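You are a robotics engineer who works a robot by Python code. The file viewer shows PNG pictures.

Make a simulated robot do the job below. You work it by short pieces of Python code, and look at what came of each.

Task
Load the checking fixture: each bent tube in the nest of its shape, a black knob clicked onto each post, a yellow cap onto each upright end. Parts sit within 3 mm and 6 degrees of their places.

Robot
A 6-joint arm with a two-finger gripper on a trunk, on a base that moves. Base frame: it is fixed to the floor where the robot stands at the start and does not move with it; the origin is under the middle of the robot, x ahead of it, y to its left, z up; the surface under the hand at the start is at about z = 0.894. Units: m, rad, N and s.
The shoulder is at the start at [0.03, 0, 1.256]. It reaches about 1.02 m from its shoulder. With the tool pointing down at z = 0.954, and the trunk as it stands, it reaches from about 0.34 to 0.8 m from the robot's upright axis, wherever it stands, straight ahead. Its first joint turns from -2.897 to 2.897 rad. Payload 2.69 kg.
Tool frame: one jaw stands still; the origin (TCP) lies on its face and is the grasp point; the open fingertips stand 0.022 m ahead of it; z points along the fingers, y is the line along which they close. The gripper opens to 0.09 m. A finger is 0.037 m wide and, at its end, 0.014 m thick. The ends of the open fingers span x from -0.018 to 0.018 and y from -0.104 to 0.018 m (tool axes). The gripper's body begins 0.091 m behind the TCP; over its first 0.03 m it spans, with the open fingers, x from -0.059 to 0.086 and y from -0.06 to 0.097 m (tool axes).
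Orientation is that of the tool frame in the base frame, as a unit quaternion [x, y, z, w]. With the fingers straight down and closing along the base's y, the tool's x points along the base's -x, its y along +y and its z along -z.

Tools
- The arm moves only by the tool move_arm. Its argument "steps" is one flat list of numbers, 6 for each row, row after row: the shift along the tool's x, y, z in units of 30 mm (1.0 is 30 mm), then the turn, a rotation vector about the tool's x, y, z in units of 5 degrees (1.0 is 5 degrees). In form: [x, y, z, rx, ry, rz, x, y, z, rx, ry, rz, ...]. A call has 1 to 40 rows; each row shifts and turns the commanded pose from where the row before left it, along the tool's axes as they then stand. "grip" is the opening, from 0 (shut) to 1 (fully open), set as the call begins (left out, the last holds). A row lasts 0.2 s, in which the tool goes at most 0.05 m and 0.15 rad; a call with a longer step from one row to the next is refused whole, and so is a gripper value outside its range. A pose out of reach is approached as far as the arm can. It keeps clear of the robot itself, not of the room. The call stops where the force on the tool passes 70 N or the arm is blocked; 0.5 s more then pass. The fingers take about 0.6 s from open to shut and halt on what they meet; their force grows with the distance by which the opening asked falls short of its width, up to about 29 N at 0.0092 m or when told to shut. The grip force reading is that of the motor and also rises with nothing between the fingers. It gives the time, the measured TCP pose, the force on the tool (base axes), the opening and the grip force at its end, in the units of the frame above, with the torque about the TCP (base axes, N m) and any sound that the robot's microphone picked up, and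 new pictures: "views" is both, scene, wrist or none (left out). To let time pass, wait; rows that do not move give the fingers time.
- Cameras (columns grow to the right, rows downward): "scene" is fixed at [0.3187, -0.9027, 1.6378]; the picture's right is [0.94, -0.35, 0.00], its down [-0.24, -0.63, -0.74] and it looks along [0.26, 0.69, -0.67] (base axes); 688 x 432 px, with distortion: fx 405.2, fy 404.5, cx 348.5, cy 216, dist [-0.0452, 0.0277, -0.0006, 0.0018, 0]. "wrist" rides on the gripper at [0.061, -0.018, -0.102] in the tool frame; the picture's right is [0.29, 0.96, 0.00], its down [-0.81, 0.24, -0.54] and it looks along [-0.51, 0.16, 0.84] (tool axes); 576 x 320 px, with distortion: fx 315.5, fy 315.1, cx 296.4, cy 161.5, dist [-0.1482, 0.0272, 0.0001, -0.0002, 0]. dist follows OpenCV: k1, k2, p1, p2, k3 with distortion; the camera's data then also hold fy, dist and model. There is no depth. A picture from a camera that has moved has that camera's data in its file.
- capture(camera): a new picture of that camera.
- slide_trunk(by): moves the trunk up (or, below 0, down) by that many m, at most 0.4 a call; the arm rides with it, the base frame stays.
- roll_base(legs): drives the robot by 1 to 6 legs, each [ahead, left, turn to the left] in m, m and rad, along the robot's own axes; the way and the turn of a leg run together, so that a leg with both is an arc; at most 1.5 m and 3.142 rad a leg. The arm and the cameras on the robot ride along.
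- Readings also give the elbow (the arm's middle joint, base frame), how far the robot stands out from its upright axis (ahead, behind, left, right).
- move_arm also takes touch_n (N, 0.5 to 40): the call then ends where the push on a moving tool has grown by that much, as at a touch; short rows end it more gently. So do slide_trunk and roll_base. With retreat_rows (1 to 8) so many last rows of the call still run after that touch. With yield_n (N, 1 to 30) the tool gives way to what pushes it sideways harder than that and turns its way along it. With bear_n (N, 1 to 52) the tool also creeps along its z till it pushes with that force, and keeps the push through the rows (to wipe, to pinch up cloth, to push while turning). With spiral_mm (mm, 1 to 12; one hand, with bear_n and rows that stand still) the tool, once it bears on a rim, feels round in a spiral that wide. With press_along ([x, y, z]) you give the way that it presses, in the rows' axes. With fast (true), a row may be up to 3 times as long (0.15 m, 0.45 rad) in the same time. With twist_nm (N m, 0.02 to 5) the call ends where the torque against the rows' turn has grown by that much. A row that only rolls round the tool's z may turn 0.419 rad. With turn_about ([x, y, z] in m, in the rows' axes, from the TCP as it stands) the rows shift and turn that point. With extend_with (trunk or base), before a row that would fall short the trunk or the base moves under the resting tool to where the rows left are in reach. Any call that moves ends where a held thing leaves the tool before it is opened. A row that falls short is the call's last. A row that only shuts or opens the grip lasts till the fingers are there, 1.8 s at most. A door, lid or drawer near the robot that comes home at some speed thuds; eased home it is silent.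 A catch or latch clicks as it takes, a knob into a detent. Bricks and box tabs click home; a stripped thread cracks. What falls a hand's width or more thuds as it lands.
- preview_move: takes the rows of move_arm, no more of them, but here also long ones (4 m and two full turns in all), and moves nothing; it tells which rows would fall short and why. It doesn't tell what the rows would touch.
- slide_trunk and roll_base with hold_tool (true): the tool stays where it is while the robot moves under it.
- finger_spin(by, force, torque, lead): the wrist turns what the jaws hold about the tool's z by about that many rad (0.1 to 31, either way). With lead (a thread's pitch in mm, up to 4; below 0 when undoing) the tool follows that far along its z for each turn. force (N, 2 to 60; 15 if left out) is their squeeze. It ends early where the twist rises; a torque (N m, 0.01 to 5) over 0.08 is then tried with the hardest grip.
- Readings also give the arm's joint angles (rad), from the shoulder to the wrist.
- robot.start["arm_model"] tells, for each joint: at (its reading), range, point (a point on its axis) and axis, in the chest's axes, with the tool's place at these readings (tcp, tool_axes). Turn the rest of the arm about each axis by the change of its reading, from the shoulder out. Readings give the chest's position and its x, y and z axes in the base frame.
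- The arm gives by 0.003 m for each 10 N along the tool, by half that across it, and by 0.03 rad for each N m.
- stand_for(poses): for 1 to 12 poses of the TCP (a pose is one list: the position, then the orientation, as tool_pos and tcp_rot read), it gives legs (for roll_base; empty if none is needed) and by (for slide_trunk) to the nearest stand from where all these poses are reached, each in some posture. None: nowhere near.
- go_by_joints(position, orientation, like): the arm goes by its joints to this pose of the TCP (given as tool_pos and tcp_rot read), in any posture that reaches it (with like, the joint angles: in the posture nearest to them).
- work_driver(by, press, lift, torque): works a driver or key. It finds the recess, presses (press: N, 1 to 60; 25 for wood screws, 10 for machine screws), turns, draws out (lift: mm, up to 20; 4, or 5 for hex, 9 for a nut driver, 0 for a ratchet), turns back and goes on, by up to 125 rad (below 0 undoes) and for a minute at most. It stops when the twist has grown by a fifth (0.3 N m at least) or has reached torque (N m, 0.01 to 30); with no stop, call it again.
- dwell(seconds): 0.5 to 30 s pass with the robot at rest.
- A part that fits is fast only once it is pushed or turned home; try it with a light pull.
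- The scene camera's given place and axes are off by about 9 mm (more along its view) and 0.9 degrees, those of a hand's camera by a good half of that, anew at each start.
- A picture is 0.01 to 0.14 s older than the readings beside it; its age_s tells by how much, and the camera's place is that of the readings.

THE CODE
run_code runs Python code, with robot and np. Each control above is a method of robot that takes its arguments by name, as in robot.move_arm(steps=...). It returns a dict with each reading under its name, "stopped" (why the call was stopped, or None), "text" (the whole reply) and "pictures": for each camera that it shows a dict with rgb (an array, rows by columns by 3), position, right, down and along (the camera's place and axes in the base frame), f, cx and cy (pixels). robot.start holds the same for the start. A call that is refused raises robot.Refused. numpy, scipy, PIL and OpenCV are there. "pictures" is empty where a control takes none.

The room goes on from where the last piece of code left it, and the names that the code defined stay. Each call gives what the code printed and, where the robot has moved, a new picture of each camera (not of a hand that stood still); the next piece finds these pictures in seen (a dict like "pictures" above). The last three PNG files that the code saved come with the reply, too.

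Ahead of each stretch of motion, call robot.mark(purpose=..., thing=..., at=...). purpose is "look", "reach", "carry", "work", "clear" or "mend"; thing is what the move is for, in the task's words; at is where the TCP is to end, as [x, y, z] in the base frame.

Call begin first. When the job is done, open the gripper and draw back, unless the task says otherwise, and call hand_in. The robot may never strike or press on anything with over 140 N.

Request:
begin()

```text
The code runs in /workdir/runs/start0.
t: 0.0
tool_pos: [0.4986, 0.192, 1.1941]
tcp_rot: [0.0, 1.0, -0.001, -0.001]
contact_force: [-0.5, -0.8, 0.2]
wrist_torque: [0.03, 0.04, 0.02]
grip_width: 0.0901
finger_force: 0.1
joint angles: [-0.387, 0.353, 0.0, 1.85, 0.0, 0.937, 0.387]
elbow: [0.1953, 0.0665, 1.6223]
trunk travel left (down, up): [-0.325, 0.215]
robot x, y, heading: [0.0009, -0.0002, 0.0]
stands out: [0.574, 0.27, 0.302, 0.27]
chest position: [0.0032, 0.0017, 1.2553]
chest axes: [[1.0, 0.0, -0.0026], [0.0, 1.0, -0.0009], [0.0026, 0.0009, 1.0]]
at 0 s; pictures: scene, wrist
```

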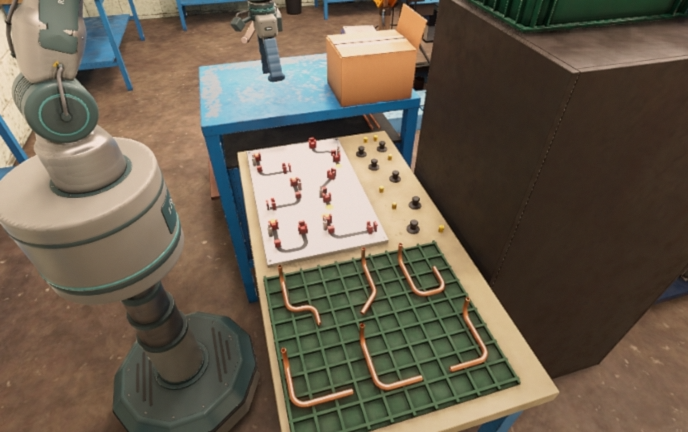

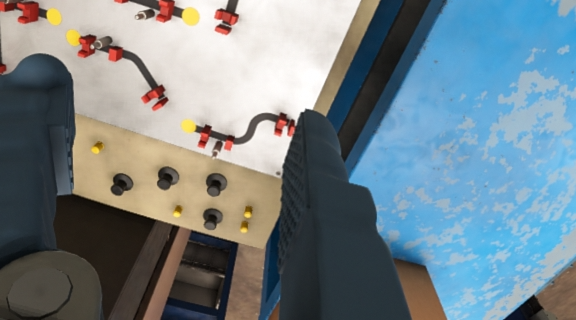

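```python
import numpy as np, cv2
from PIL import Image
st=robot.start
print({k:v for k,v in st.items() if k not in('pictures','text')})
for k,p in st['pictures'].items():
    print(k,{a:b for a,b in p.items() if a!='rgb'})
def save(rgb,name,box=None,s=3):
    im=Image.fromarray(rgb)
    if box: im=im.crop(box)
    im=im.resize((int(im.width*s),int(im.height*s)),Image.LANCZOS)
    im.save(name)
save(st['pictures']['scene']['rgb'],'a.png',(230,120,460,280),6)
save(st['pictures']['scene']['rgb'],'b.png',(250,230,570,432),4.5)
save(st['pictures']['wrist']['rgb'],'c.png',None,2.5)
```

```text
{'stopped': None, 't': 0.0, 'tool_pos': [0.4986, 0.192, 1.1941], 'tcp_rot': [0.0, 1.0, -0.001, -0.001], 'contact_force': [-0.5, -0.8, 0.2], 'wrist_torque': [0.03, 0.04, 0.02], 'grip_width': 0.0901, 'finger_force': 0.1, 'joint angles': [-0.387, 0.353, 0.0, 1.85, 0.0, 0.937, 0.387], 'elbow': [0.1953, 0.0665, 1.6223], 'trunk travel left (down, up)': [-0.325, 0.215], 'robot x, y, heading': [0.0009, -0.0002, 0.0], 'stands out': [0.574, 0.27, 0.302, 0.27], 'chest position': [0.0032, 0.0017, 1.2553], 'chest axes': [[1.0, 0.0, -0.0026], [0.0, 1.0, -0.0009], [0.0026, 0.0009, 1.0]], 'arm_model': {'at': [-0.38746, 0.35291, 0.0, 1.8497, -0.00087, 0.93759, 0.38799], 'range': [[-2.86234, 2.86234], [-1.46608, 2.05949], [0.0, 0.0], [0.03491, 2.56563], [-2.86234, 2.86234], [-2.00713, 2.00713], [-3.00197, 3.00197]], 'point': [[0.0272, -0.0009, -0.1724], [0.0267, -0.0011, 0.0007], [0.0654, 0.0147, 0.115], [0.1899, 0.0656, 0.3682], [0.3011, 0.111, 0.3297], [0.4917, 0.1887, 0.1799], [0.492, 0.1888, 0.1099]], 'axis': [[0.0026, 0.0009, -1.0], [-0.3779, 0.9258, -0.0002], [0.0, 0.0, 0.0], [-0.3779, 0.9258, -0.0002], [0.7487, 0.3055, -0.5883], [-0.3784, 0.9256, -0.0009], [0.0042, 0.0008, -1.0]], 'slides': [False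, False, False, False, False, False, False], 'tcp': [0.4928, 0.1889, -0.0581], 'tool_axes': [[-1.0, -0.0001, -0.0042], [-0.0001, 1.0, 0.0008], [0.0042, 0.0008, -1.0]]}}
scene {'position': array([ 0.3187, -0.9027,  1.6378]), 'right': array([ 0.9351, -0.3543,  0.    ]), 'down': array([-0.2389, -0.6306, -0.7385]), 'along': array([ 0.2616,  0.6906, -0.6743]), 'f': 405.2, 'cx': 348.5, 'cy': 216.0, 'fy': 404.5, 'dist': array([-0.0452,  0.0277, -0.0006,  0.0018,  0.    ]), 'model': 'radial', 'age_s': 0.103}
wrist {'position': array([0.4373, 0.1739, 1.2972]), 'right': array([-2.885e-01,  9.575e-01, -3.000e-04]), 'down': array([0.8087, 0.2438, 0.5354]), 'along': array([ 0.5127,  0.1542, -0.8446]), 'f': 315.5, 'cx': 296.4, 'cy': 161.5, 'fy': 315.1, 'dist': array([-1.482e-01,  2.720e-02,  1.000e-04, -2.000e-04,  0.000e+00]), 'model': 'radial', 'age_s': 0.042}
at 0 s; pictures: a.png, b.png, c.png
```

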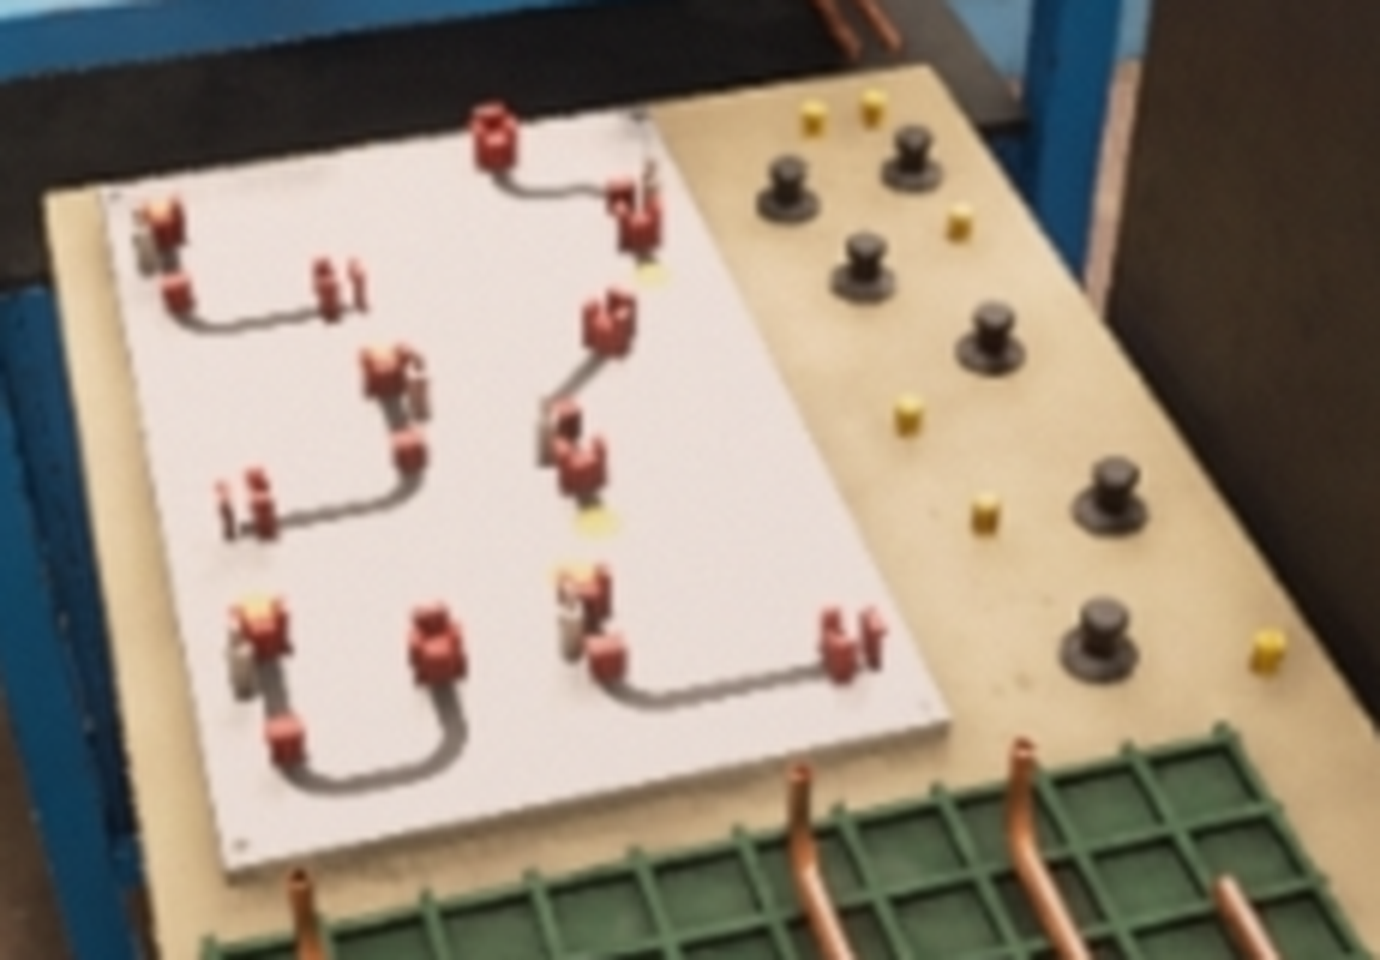

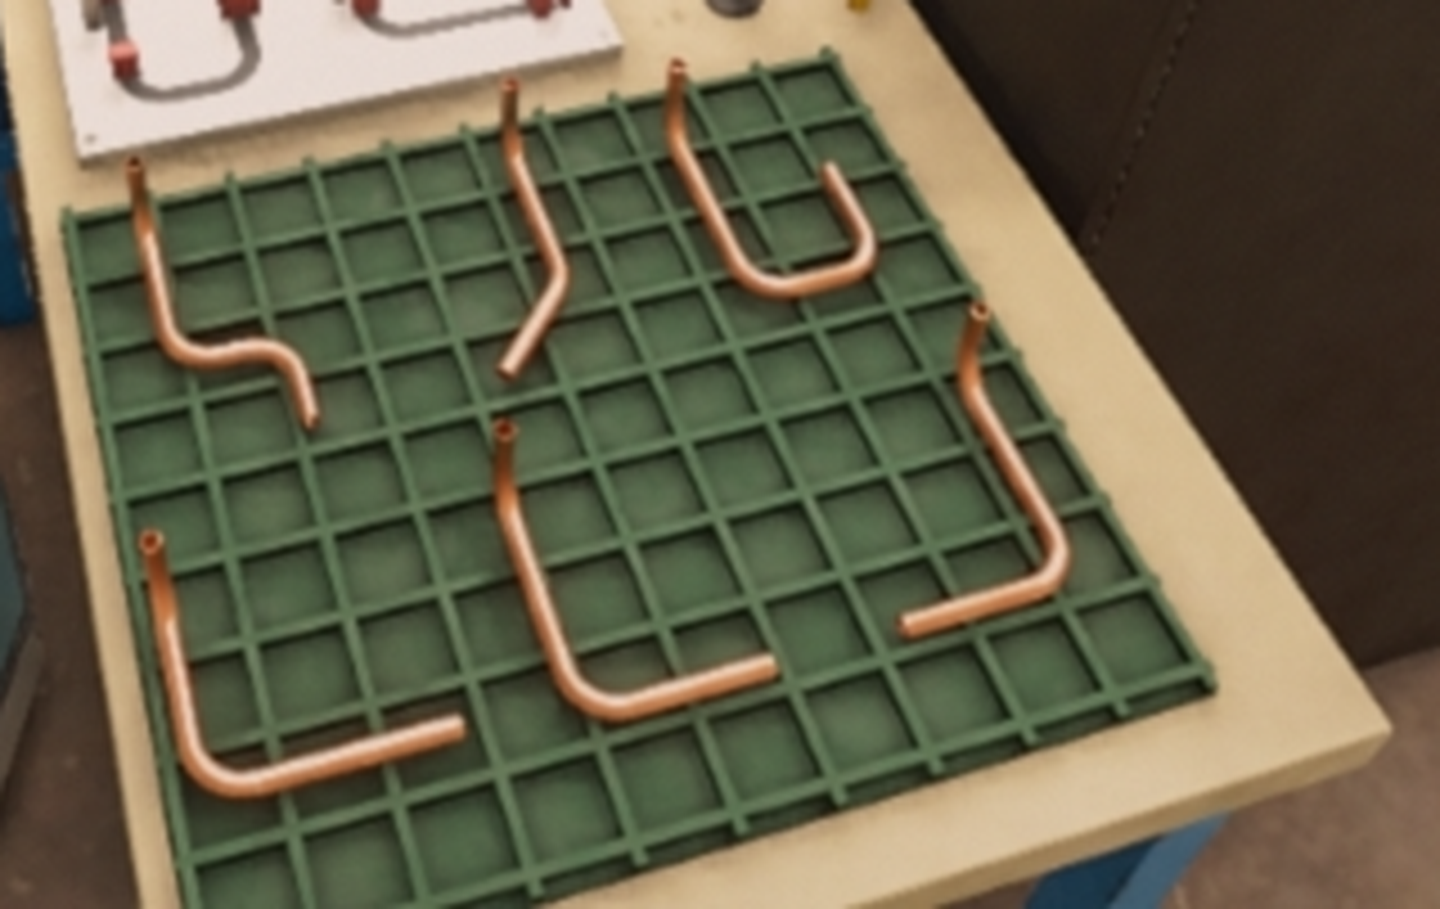

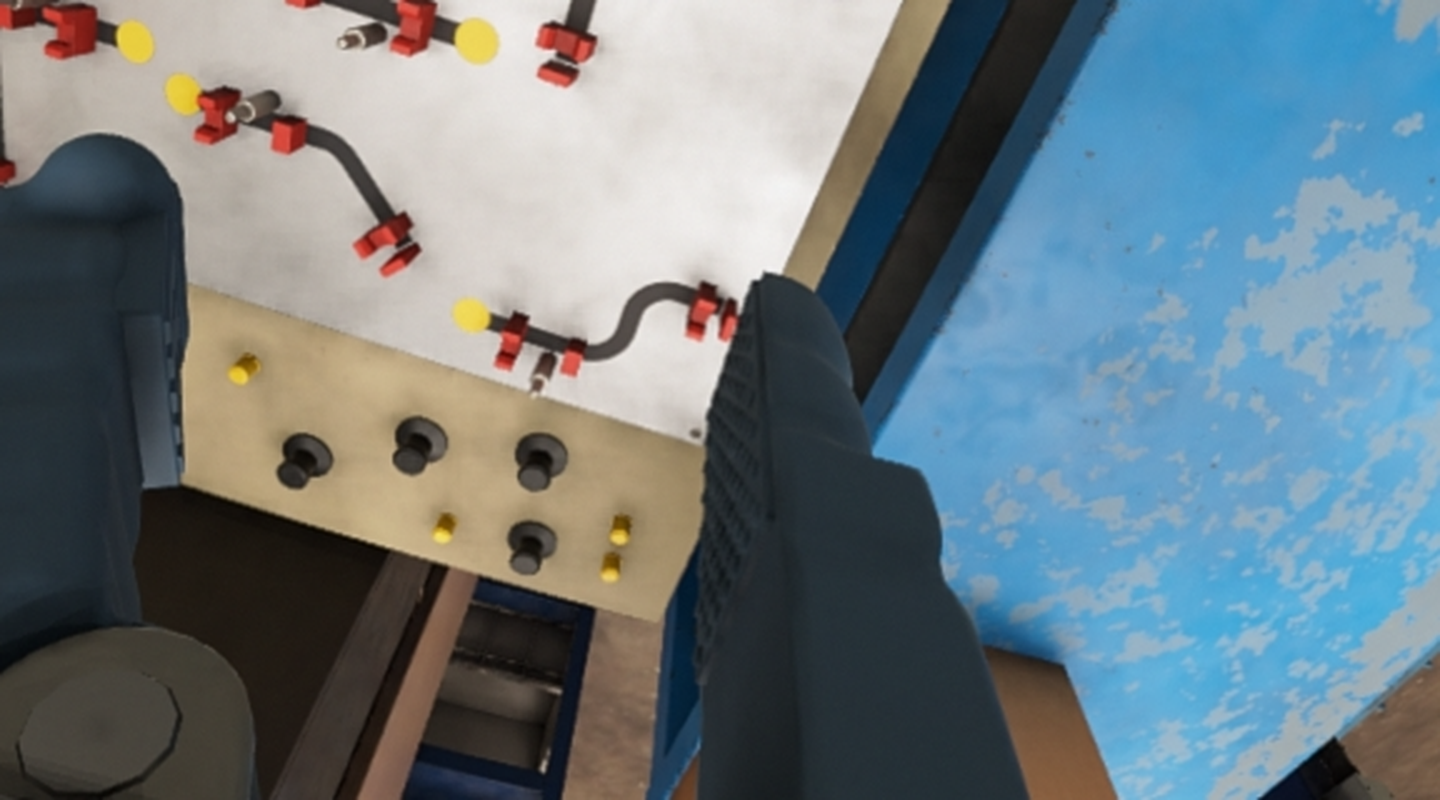

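```python
from scipy.spatial.transform import Rotation as Ro
from scipy.optimize import least_squares
np.set_printoptions(precision=4,suppress=True,linewidth=160)
def Kd(p):
    return np.array([[p['f'],0,p['cx']],[0,p['fy'],p['cy']],[0,0,1.]]),np.array(p['dist'],float)
def Rc(p):
    R=np.stack([p['right'],p['down'],p['along']],1)
    u,_,vt=np.linalg.svd(R); return u@vt
def ray(p,uv):
    K,d=Kd(p); uv=np.array(uv,float).reshape(-1,1,2)
    n=cv2.undistortPointsIter(uv,K,d,None,None,(3,50,1e-9)).reshape(-1,2)
    v=np.c_[n,np.ones(len(n))]@Rc(p).T
    return v/np.linalg.norm(v,axis=1,keepdims=True)
def onz(p,uv,z):
    v=ray(p,uv); o=np.array(p['position']); t=(z-o[2])/v[:,2]
    return (o+v*t[:,None]).squeeze()
def proj(p,X):
    X=np.array(X,float).reshape(-1,3); c=(X-p['position'])@Rc(p)
    x=c[:,0]/c[:,2]; y=c[:,1]/c[:,2]; k1,k2,p1,p2,k3=p['dist']; r2=x*x+y*y
    f=1+k1*r2+k2*r2*r2+k3*r2**3
    xd=x*f+2*p1*x*y+p2*(r2+2*x*x); yd=y*f+p1*(r2+2*y*y)+2*p2*x*y
    return np.c_[xd*p['f']+p['cx'],yd*p['fy']+p['cy']].squeeze()
def tri(obs):
    A=np.zeros((3,3));b=np.zeros(3)
    for p,uv in obs:
        v=ray(p,uv)[0];M=np.eye(3)-np.outer(v,v);A+=M;b+=M@p['position']
    X=np.linalg.solve(A,b)
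    return X,[np.round(proj(p,X)-np.array(uv),1) for p,uv in obs]
S0=st['pictures']['scene'];W0=st['pictures']['wrist']
def sa(x,y): return (230+x/6-.5,120+y/6-.5)
def sb(x,y): return (250+x/4.5-.5,230+y/4.5-.5)
def wc(x,y): return (x/2.5-.5,y/2.5-.5)
for n,a,b in [('yel S',sa(650,273),wc(471,315)),('yel J',sa(595,520),wc(182,94)),('screw',sa(638,117),wc(696,433)),('tblcorner',sa(932,66),wc(657,622)),
  ('knobtop',sa(787,168),wc(534,477)),('knobtop',sa(913,137),wc(526,560)),('knobtop',sa(866,243),wc(409,459)),('knobtop',sa(994,315),wc(293,474)),('cap',sa(908,405),wc(240,374))]:
    print(n,tri([(S0,a),(W0,b)]))
for n,a in [('plate',sa(100,187)),('plate',sa(652,108)),('plate',sa(948,720)),('plate',sa(226,872)),('tray',sb(68,212)),('tray',sb(828,52)),('tray',sb(1214,680))]:
    print(n,onz(S0,a,0.894))
def ortho(p,z,x0,x1,y0,y1,res=0.0005):
    # picture: up = +x, left = +y
    xs=np.arange(x1,x0,-res); ys=np.arange(y1,y0,-res)
    X,Y=np.meshgrid(xs,ys,indexing='ij')
    P=np.c_[X.ravel(),Y.ravel(),np.full(X.size,z)]
    uv=proj(p,P).astype(np.float32)
    c=(P-p['position'])@Rc(p); bad=(c[:,2]<0.01)|((c[:,0]**2+c[:,1]**2)/c[:,2]**2>1.9)
    uv[bad]=-100
    return cv2.remap(p['rgb'],uv[:,0].reshape(X.shape),uv[:,1].reshape(X.shape),cv2.INTER_CUBIC)
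Image.fromarray(ortho(S0,0.894,0.3,0.9,-0.7,0.35,0.0007)).save('a.png')
```

```text
yel S (array([0.659 , 0.0831, 0.9044]), [array([ 0.7, -0.6]), array([ 0.4, -2.1])])
yel J (array([ 0.5736, -0.087 ,  0.8993]), [array([ 1.7, -0.9]), array([ 0.7, -4. ])])
screw (array([0.7003, 0.2242, 0.9068]), [array([ 0.2, -0.2]), array([ 0.1, -0.6])])
tblcorner (array([0.8912, 0.2432, 0.8882]), [array([-0.1,  0.1]), array([-0. ,  0.3])])
knobtop (array([0.7555, 0.1358, 0.9141]), [array([ 0.3, -0.3]), array([ 0.1, -1. ])])
knobtop (array([0.8314, 0.1405, 0.9126]), [array([-0. ,  0.1]), array([-0. ,  0.1])])
knobtop (array([0.7679, 0.0572, 0.912 ]), [array([ 0.2, -0.2]), array([ 0.1, -0.6])])
knobtop (array([ 0.8058, -0.0198,  0.9092]), [array([ 0.4, -0.5]), array([ 0.2, -1.1])])
cap (array([ 0.7432, -0.0582,  0.8984]), [array([ 0.9, -0.8]), array([ 0.4, -2.2])])
plate [0.4031 0.2815 0.894 ]
plate [0.7168 0.2495 0.894 ]
plate [ 0.669  -0.2599  0.894 ]
plate [ 0.3618 -0.2351  0.894 ]
tray [ 0.3483 -0.2688  0.894 ]
tray [ 0.7764 -0.3067  0.894 ]
tray [ 0.7454 -0.6898  0.894 ]
at 0 s; pictures: a.png
```

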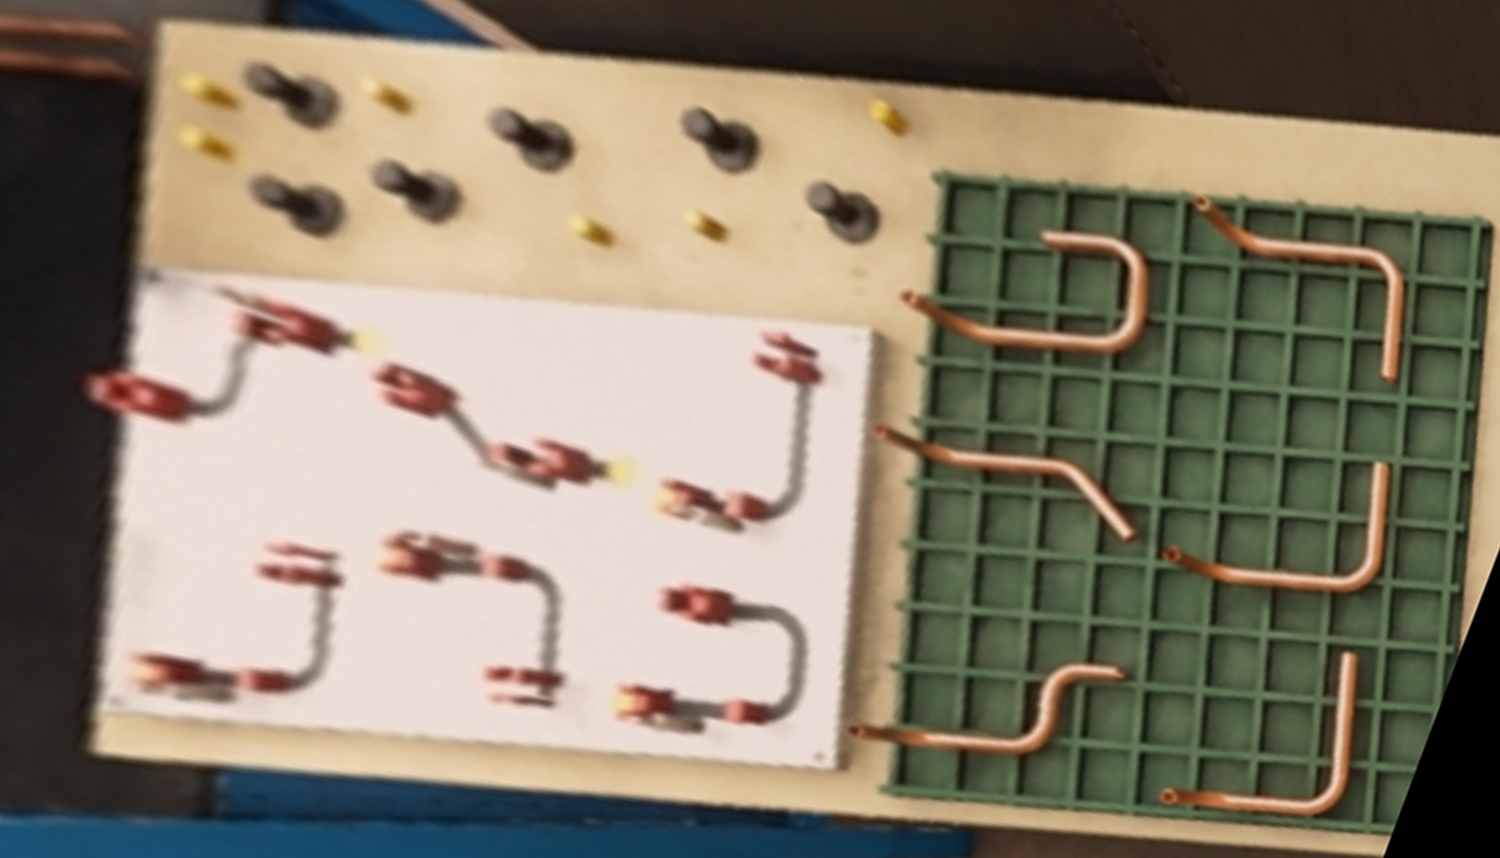

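```python
from scipy.spatial.transform import Slerp
R0=np.diag([-1.,1,-1])
def Ry(yaw): return Ro.from_euler('z',yaw,degrees=True).as_matrix()@R0
def quat(R): return Ro.from_matrix(R).as_quat()
def pose(r): return np.array(r['tool_pos'],float),Ro.from_quat(r['tcp_rot']).as_matrix()
def yaw_of(R):
    M=R@R0.T; return np.degrees(np.arctan2(M[1,0]-M[0,1],M[0,0]+M[1,1]))
def tilt_of(R): return np.degrees(np.array([R[0,2],R[1,2]]))
def P(x,y,z,yaw): return [x,y,z]+list(quat(Ry(yaw)))
print(robot.stand_for(poses=[P(.72,-.56,.92,-90),P(.72,-.56,1.0,-90),P(.34,-.55,.92,-90),P(.38,-.29,.92,-90),P(.66,.085,.94,90),P(.42,.22,.94,-90),P(.41,-.12,.94,-90)]))
print(robot.stand_for(poses=[P(.83,.19,.91,0),P(.83,.19,.99,0),P(.81,-.28,.91,0),P(.81,-.28,.99,0),P(.41,-.12,.97,0),P(.42,.22,.97,0)]))
# heights of the neighbours
print('blue top corners on z=1.0',onz(S0,[(203,129),(420,97),(199,67)],1.0))
print('cabinet',onz(S0,[(577,73),(441,0)],1.3),onz(S0,[(600,365)],0.0))
print([m for m in dir(robot) if not m.startswith('_')])
```

```text
{'stopped': None, 'text': 'legs: [[0.075, -0.225, 0.0]]\nby: 0.0', 'legs': [[0.075, -0.225, 0.0]], 'by': 0.0, 'pictures': {}}
{'stopped': None, 'text': 'legs: [[0.15, 0.0, 0.0]]\nby: -0.2', 'legs': [[0.15, 0.0, 0.0]], 'by': -0.2, 'pictures': {}}
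blue top corners on z=1.0 [[0.2871 0.2826 1.    ]
 [1.0144 0.2354 1.    ]
 [0.3205 0.787  1.    ]]
cabinet [[ 1.0436 -0.3146  1.3   ]
 [ 1.0606  0.2599  1.3   ]] [ 1.6287 -0.5031 -0.    ]
['Refused', 'start']
at 0 s; pictures: scene, wrist
```

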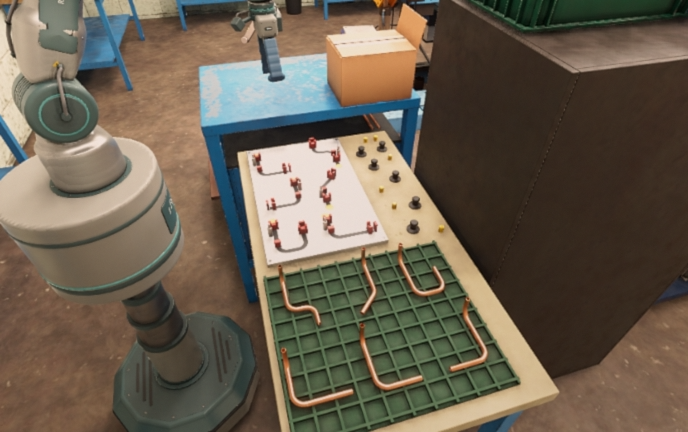

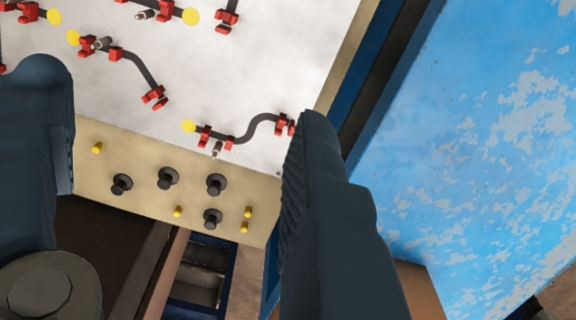

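```python
import pickle,time
VIEWS=[dict(W0,tp=pose(st)[0],tR=pose(st)[1],name='start',grip=st['grip_width'])]
last=st; CMD=None
def brief(r):
    p,R=pose(r)
    print('t',r['t'],'p',p,'yaw %.2f'%yaw_of(R),'tilt',tilt_of(R).round(2),'F',r['contact_force'],'T',r['wrist_torque'],'w',r['grip_width'],'ff',r['finger_force'],'stop',r['stopped'],{k:v for k,v in r.items() if 'sound' in k or 'mean' in k or 'heard' in k})
def keep(r,name):
    if 'wrist' in r['pictures']:
        VIEWS.append(dict(r['pictures']['wrist'],tp=pose(r)[0],tR=pose(r)[1],name=name,grip=r['grip_width'])); print('view',len(VIEWS)-1,name)
def torows(p,R,ps,Rs):
    out=[]
    for q,Q in zip(ps,Rs):
        out+=list(R.T@(q-p)/0.03)+list(np.degrees(Ro.from_matrix(R.T@Q).as_rotvec())/5); p,R=q,Q
    return [float(v) for v in out]
def plan(p,R,wps,v=0.04,w=0.13,ease=True):
    # wps: list of (pos,Rmat); corners rounded, eased ends
    pts=[np.array(p)]+[np.array(a,float) for a,_ in wps]; Rs=[R]+[b for _,b in wps]
    cost=[max(np.linalg.norm(pts[i+1]-pts[i])/v,Ro.from_matrix(Rs[i].T@Rs[i+1]).magnitude()/w,1e-3) for i in range(len(wps))]
    s=np.r_[0,np.cumsum(cost)]; tot=s[-1]
    n=int(np.ceil(tot+(1.0 if ease and tot>1.5 else 0)))
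    wt=np.ones(n)
    if ease and n>2: wt[0]=wt[-1]=0.5
    u=np.cumsum(wt)/wt.sum()*tot; u[-1]=tot; u=np.clip(u,0,tot)
    sl=Slerp(s,Ro.from_matrix(Rs)); pts=np.array(pts)
    f=lambda t:np.array([np.interp(t,s,pts[:,k]) for k in range(3)])
    ps=[]
    for t in u:
        h=min(0.8,t,tot-t)
        ps.append(np.mean([f(t+d) for d in np.linspace(-h,h,7)],0))
    return ps,[sl(t).as_matrix() for t in u]
def go(wps,name=None,v=0.04,w=0.13,hold=0,frm=None,ease=True,**kw):
    global last,CMD
    p,R=frm if frm is not None else (CMD if CMD is not None else pose(last))
    ps,Rs=plan(p,R,wps,v,w,ease)
    rows=torows(p,R,ps,Rs)+[0.]*6*hold
    assert len(rows)<=240,len(rows)//6
    r=robot.move_arm(steps=rows,views='both' if name else 'none',**kw); last=r
    CMD=(np.array(wps[-1][0],float),wps[-1][1]) if not r['stopped'] else None
    brief(r); print('   err mm',((pose(r)[0]-wps[-1][0])*1000).round(1),'deg',np.degrees(Ro.from_matrix(pose(r)[1]@wps[-1][1].T).as_rotvec()).round(2),'rows',len(rows)//6)
    if name: keep(r,name)
    return r
robot.mark(purpose='reach',thing='bent tube',at=[0.45,0.15,1.07])
r=go([((0.45,0.15,1.07),Ry(-12))],'in1',grip=0.35,hold=1)
print(r['text'])
save(VIEWS[-1]['rgb'],'a.png',None,2.5)
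```

```text
t 2.5 p [0.4494 0.1487 1.0703] yaw -12.06 tilt [-0.01 -0.11] F [0.2, -0.2, 0.5] T [-0.05, 0.0, 0.04] w 0.0312 ff 0.2 stop None {}
   err mm [-0.6 -1.3  0.3] deg [-0.11  0.01 -0.06] rows 6
view 1 in1
t: 2.5
tool_pos: [0.4494, 0.1487, 1.0703]
tcp_rot: [0.105, 0.994, -0.001, 0.0]
contact_force: [0.2, -0.2, 0.5]
wrist_torque: [-0.05, 0.0, 0.04]
grip_width: 0.0312
finger_force: 0.2
joint angles: [-0.34, 0.44, 0.0, 2.138, 0.0, 0.562, 0.548]
elbow: [0.2267, 0.0706, 1.6086]
joints allow a turn about the tool's z of: [2.443, -3.491]
trunk travel left (down, up): [-0.325, 0.215]
robot x, y, heading: [0.0009, -0.0002, 0.0]
stands out: [0.539, 0.27, 0.27, 0.27]
chest position: [0.0031, 0.0015, 1.2553]
chest axes: [[1.0, 0.0, -0.0026], [0.0, 1.0, -0.0008], [0.0026, 0.0008, 1.0]]
at 2 s; pictures: scene, wrist, a.png
```

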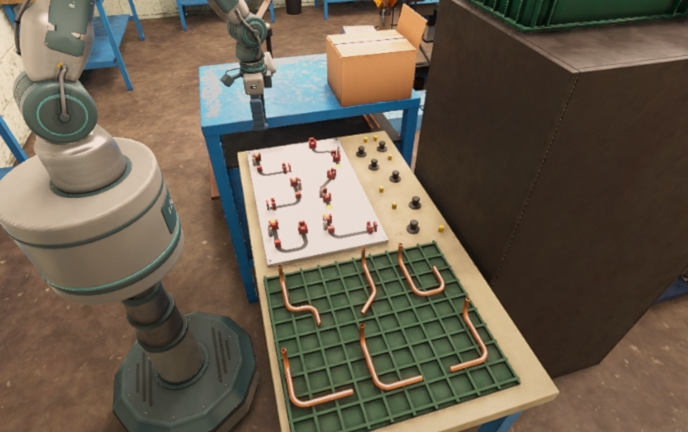

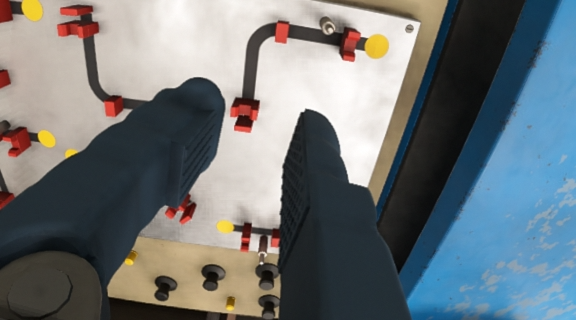

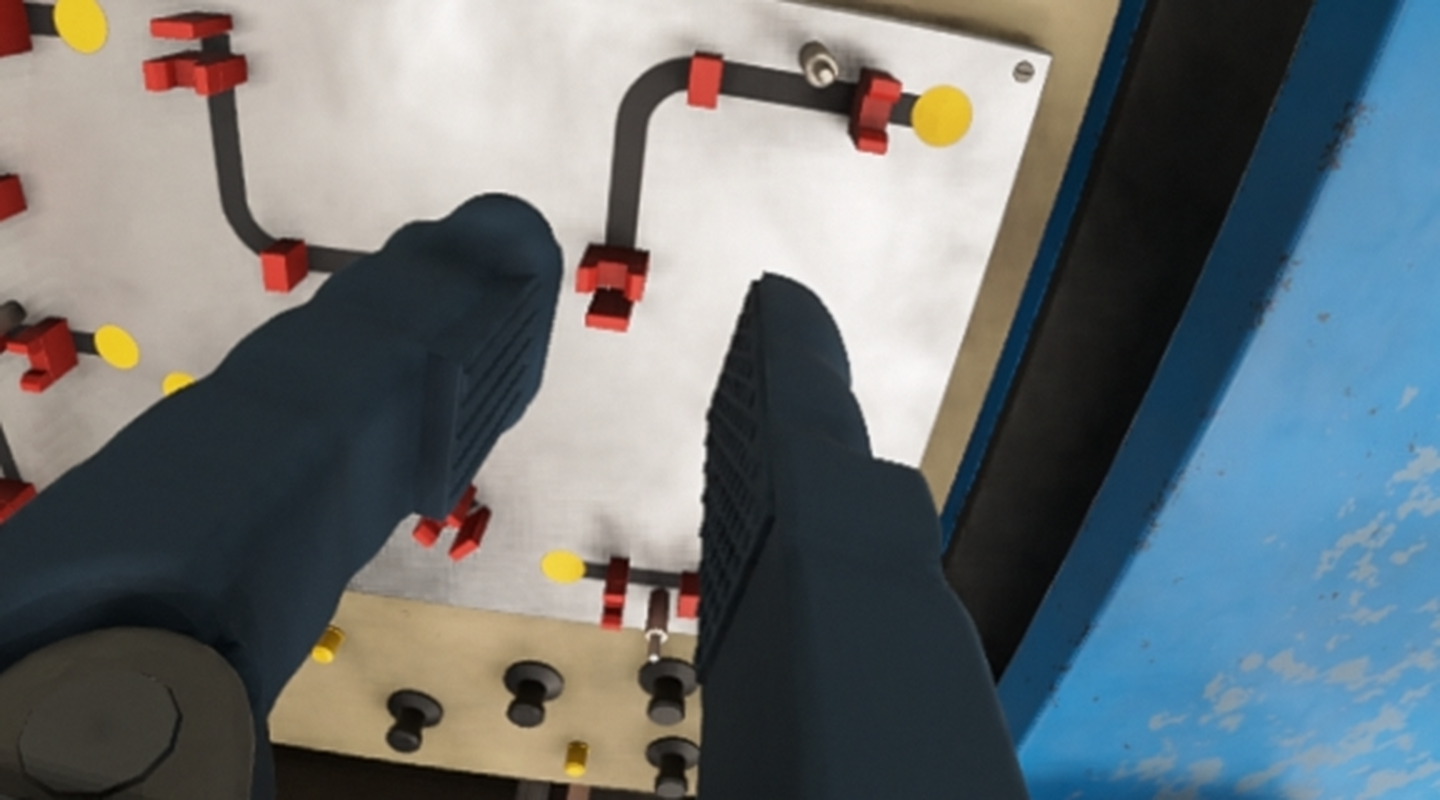

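```python
V=VIEWS[1]
save(V['rgb'],'a.png',(215,0,425,140),7)
def toolcam(V):
    R=V['tR'];q=dict(V); q['position']=R.T@(V['position']-V['tp'])
    for k in('right','down','along'): q[k]=R.T@V[k]
    return q
for V_ in VIEWS:
    q=toolcam(V_); print(q['position'],q['right'],q['down'],q['along'])
q=toolcam(V)
def onplane(p,uv,ax,val):
    v=ray(p,uv); o=np.array(p['position']); t=(val-o[ax])/v[:,ax]
    return (o+v*t[:,None]).squeeze()
print('fixed pad on y=0'); print(onplane(q,[wc(*a) for a in[(757,282),(764,272),(773,517),(700,680),(708,420),(730,345),(765,400)]],1,0))
print('moving, on x=.012'); print(onplane(q,[wc(*a) for a in[(535,275),(430,352),(455,355),(445,515),(420,515),(497,193),(560,260),(100,735)]],0,0.012))
save(V['rgb'],'b.png',(130,60,400,300),5)
```

```text
[ 0.0615 -0.0183 -0.1029] [ 0.2885  0.9575 -0.001 ] [-0.8076  0.2427 -0.5375] [-0.5144  0.1559  0.8433]
[ 0.0607 -0.0184 -0.1038] [ 0.2903  0.957  -0.0045] [-0.8088  0.2428 -0.5356] [-0.5114  0.1591  0.8445]
fixed pad on y=0
[[ 0.0105  0.      0.0191]
 [ 0.0141  0.      0.0153]
 [ 0.0117  0.     -0.0427]
 [-0.0169  0.     -0.0415]
 [-0.0205  0.      0.0219]
 [-0.0058  0.      0.0258]
 [ 0.0112  0.     -0.0195]]
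moving, on x=.012
[[ 0.012  -0.0331 -0.0033]
 [ 0.012  -0.0393 -0.0287]
 [ 0.012  -0.0366 -0.0281]
 [ 0.012  -0.03   -0.0531]
 [ 0.012  -0.0319 -0.0538]
 [ 0.012  -0.0457  0.0234]
 [ 0.012  -0.0309  0.0037]
 [ 0.012  -0.0441 -0.0792]]
at 2 s; pictures: a.png, b.png
```

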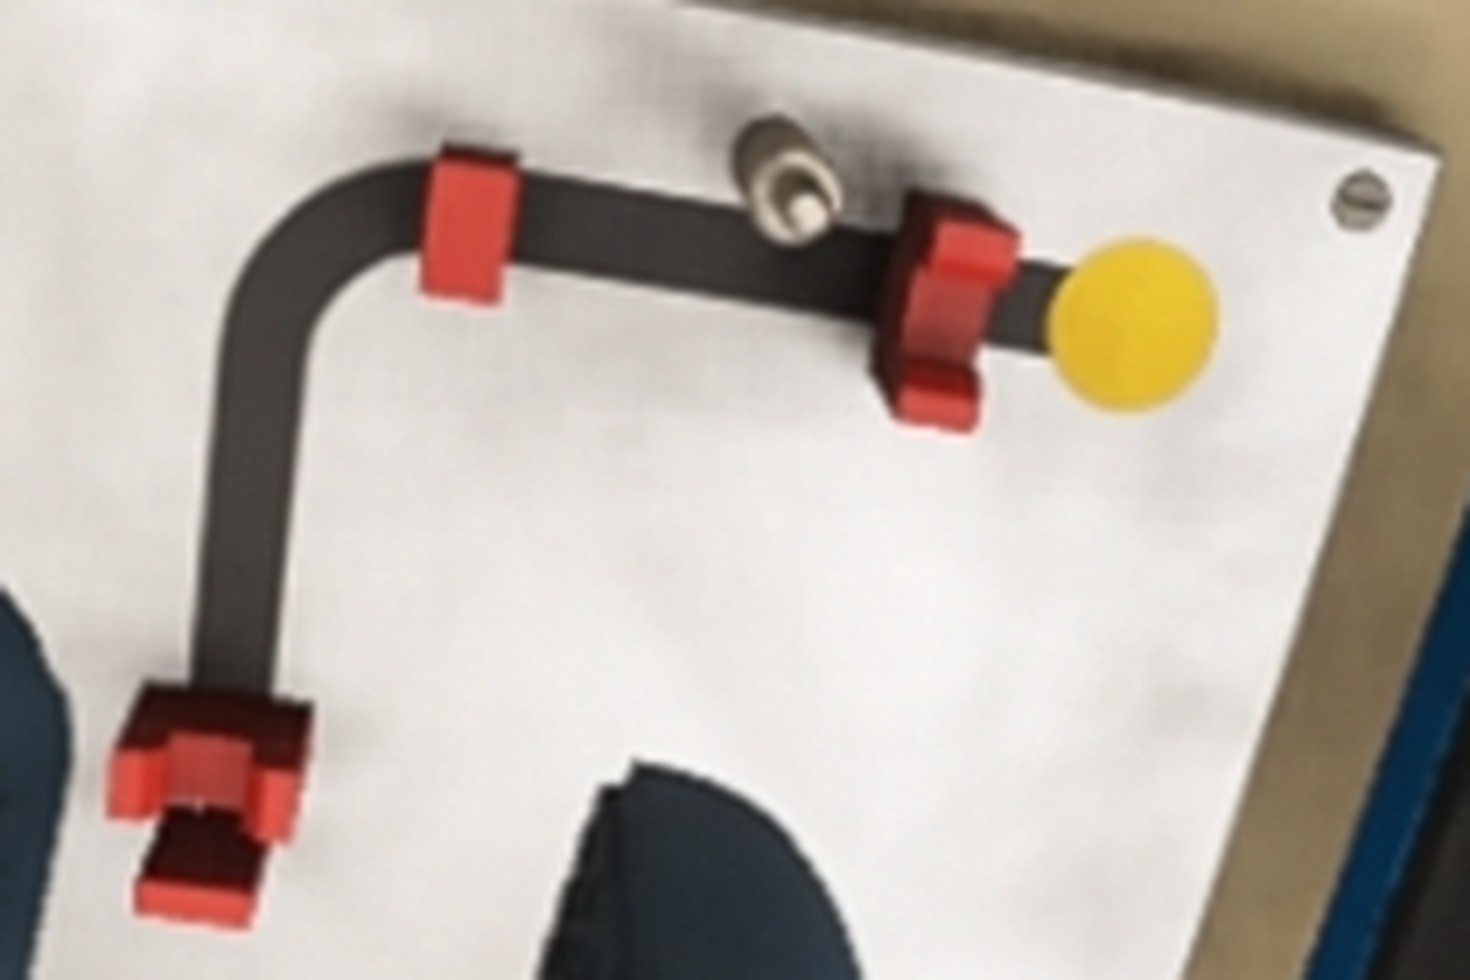

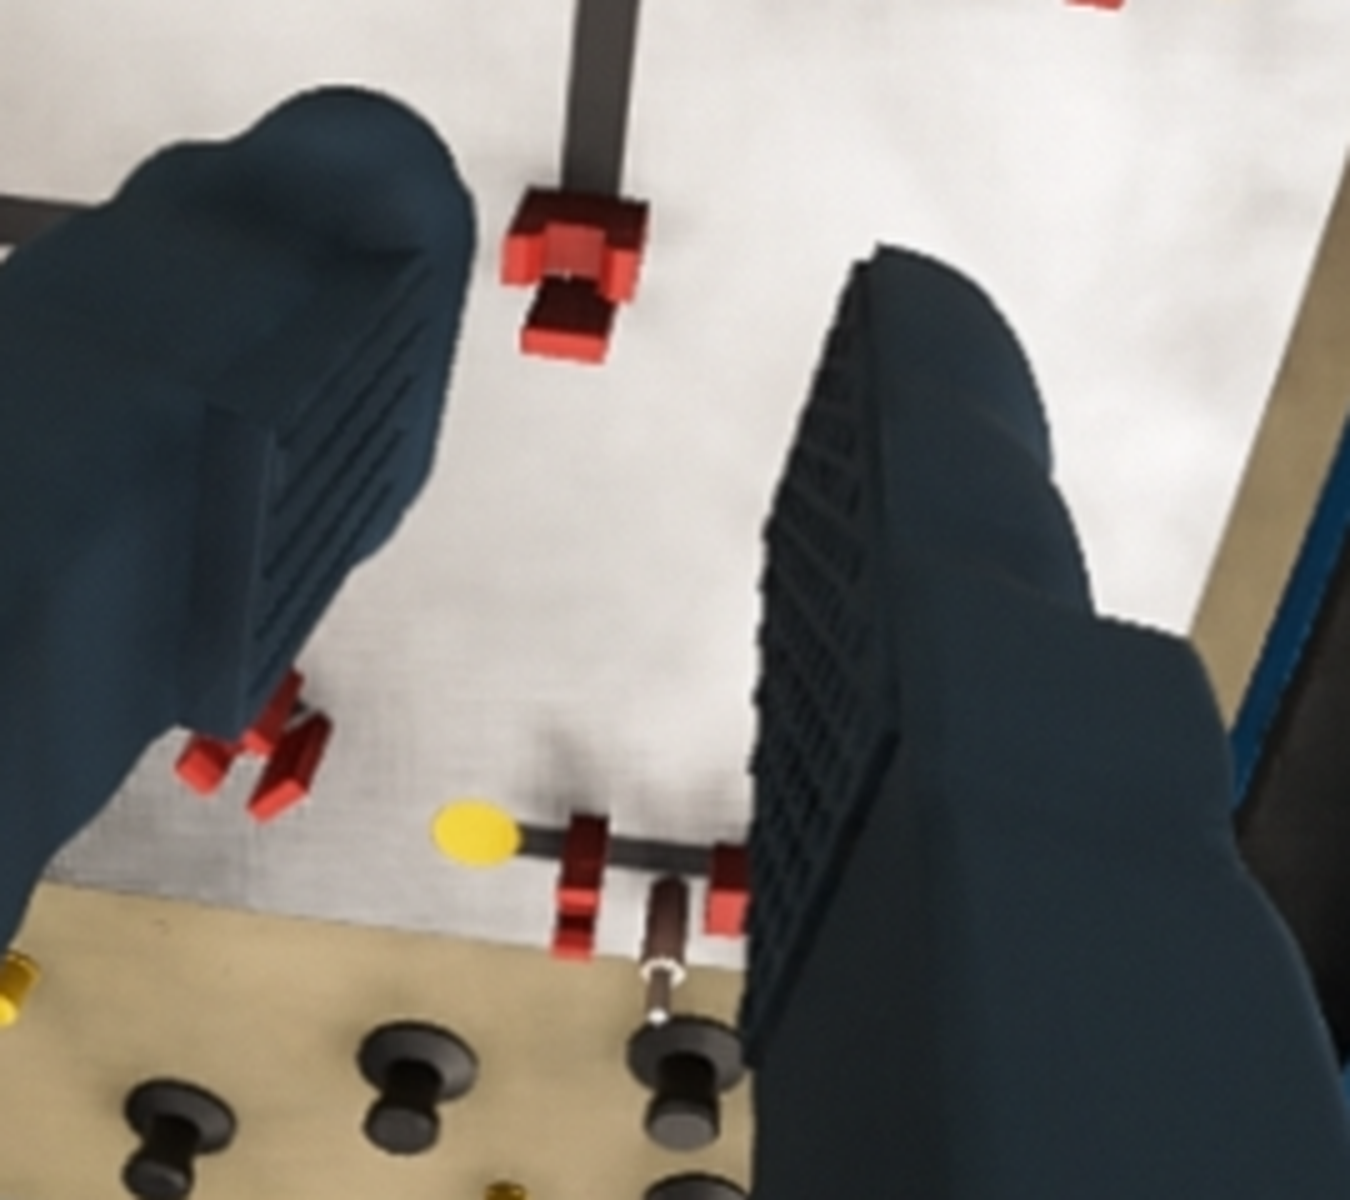

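```python
robot.mark(purpose='reach',thing='bent tube',at=[0.47,-0.05,1.03])
r=go([((0.455,0.06,1.04),Ry(-42))],'in2',hold=1)
save(VIEWS[-1]['rgb'],'a.png',None,2.5)
r=go([((0.47,-0.05,1.03),Ry(-72))],'in3',hold=1)
save(VIEWS[-1]['rgb'],'b.png',None,2.5)
for V_ in VIEWS:
    q=toolcam(V_); print(q['position'],q['right'],q['down'],q['along'])
```

```text
t 4.4 p [0.4543 0.058  1.0419] yaw -41.94 tilt [-0.04 -0.11] F [-0.4, -0.1, -0.6] T [-0.04, -0.01, -0.02] w 0.0312 ff 0.1 stop None {}
   err mm [-0.7 -2.   1.9] deg [-0.11  0.04  0.06] rows 7
view 2 in2
t 6.9 p [ 0.4706 -0.0516  1.0307] yaw -71.77 tilt [0.07 0.09] F [-0.2, 0.5, -0.3] T [-0.03, -0.01, 0.02] w 0.0312 ff 0.1 stop None {}
   err mm [ 0.6 -1.6  0.7] deg [ 0.09 -0.07  0.23] rows 7
view 3 in3
[ 0.0615 -0.0183 -0.1029] [ 0.2885  0.9575 -0.001 ] [-0.8076  0.2427 -0.5375] [-0.5144  0.1559  0.8433]
[ 0.0607 -0.0184 -0.1038] [ 0.2903  0.957  -0.0045] [-0.8088  0.2428 -0.5356] [-0.5114  0.1591  0.8445]
[ 0.0602 -0.0182 -0.1026] [ 0.2905  0.9569 -0.0003] [-0.8071  0.2448 -0.5373] [-0.514   0.1564  0.8434]
[ 0.0606 -0.0194 -0.1018] [ 0.2864  0.9581 -0.0011] [-0.8095  0.2413 -0.5353] [-0.5125  0.1542  0.8447]
at 7 s; pictures: scene, wrist, a.png, b.png
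```

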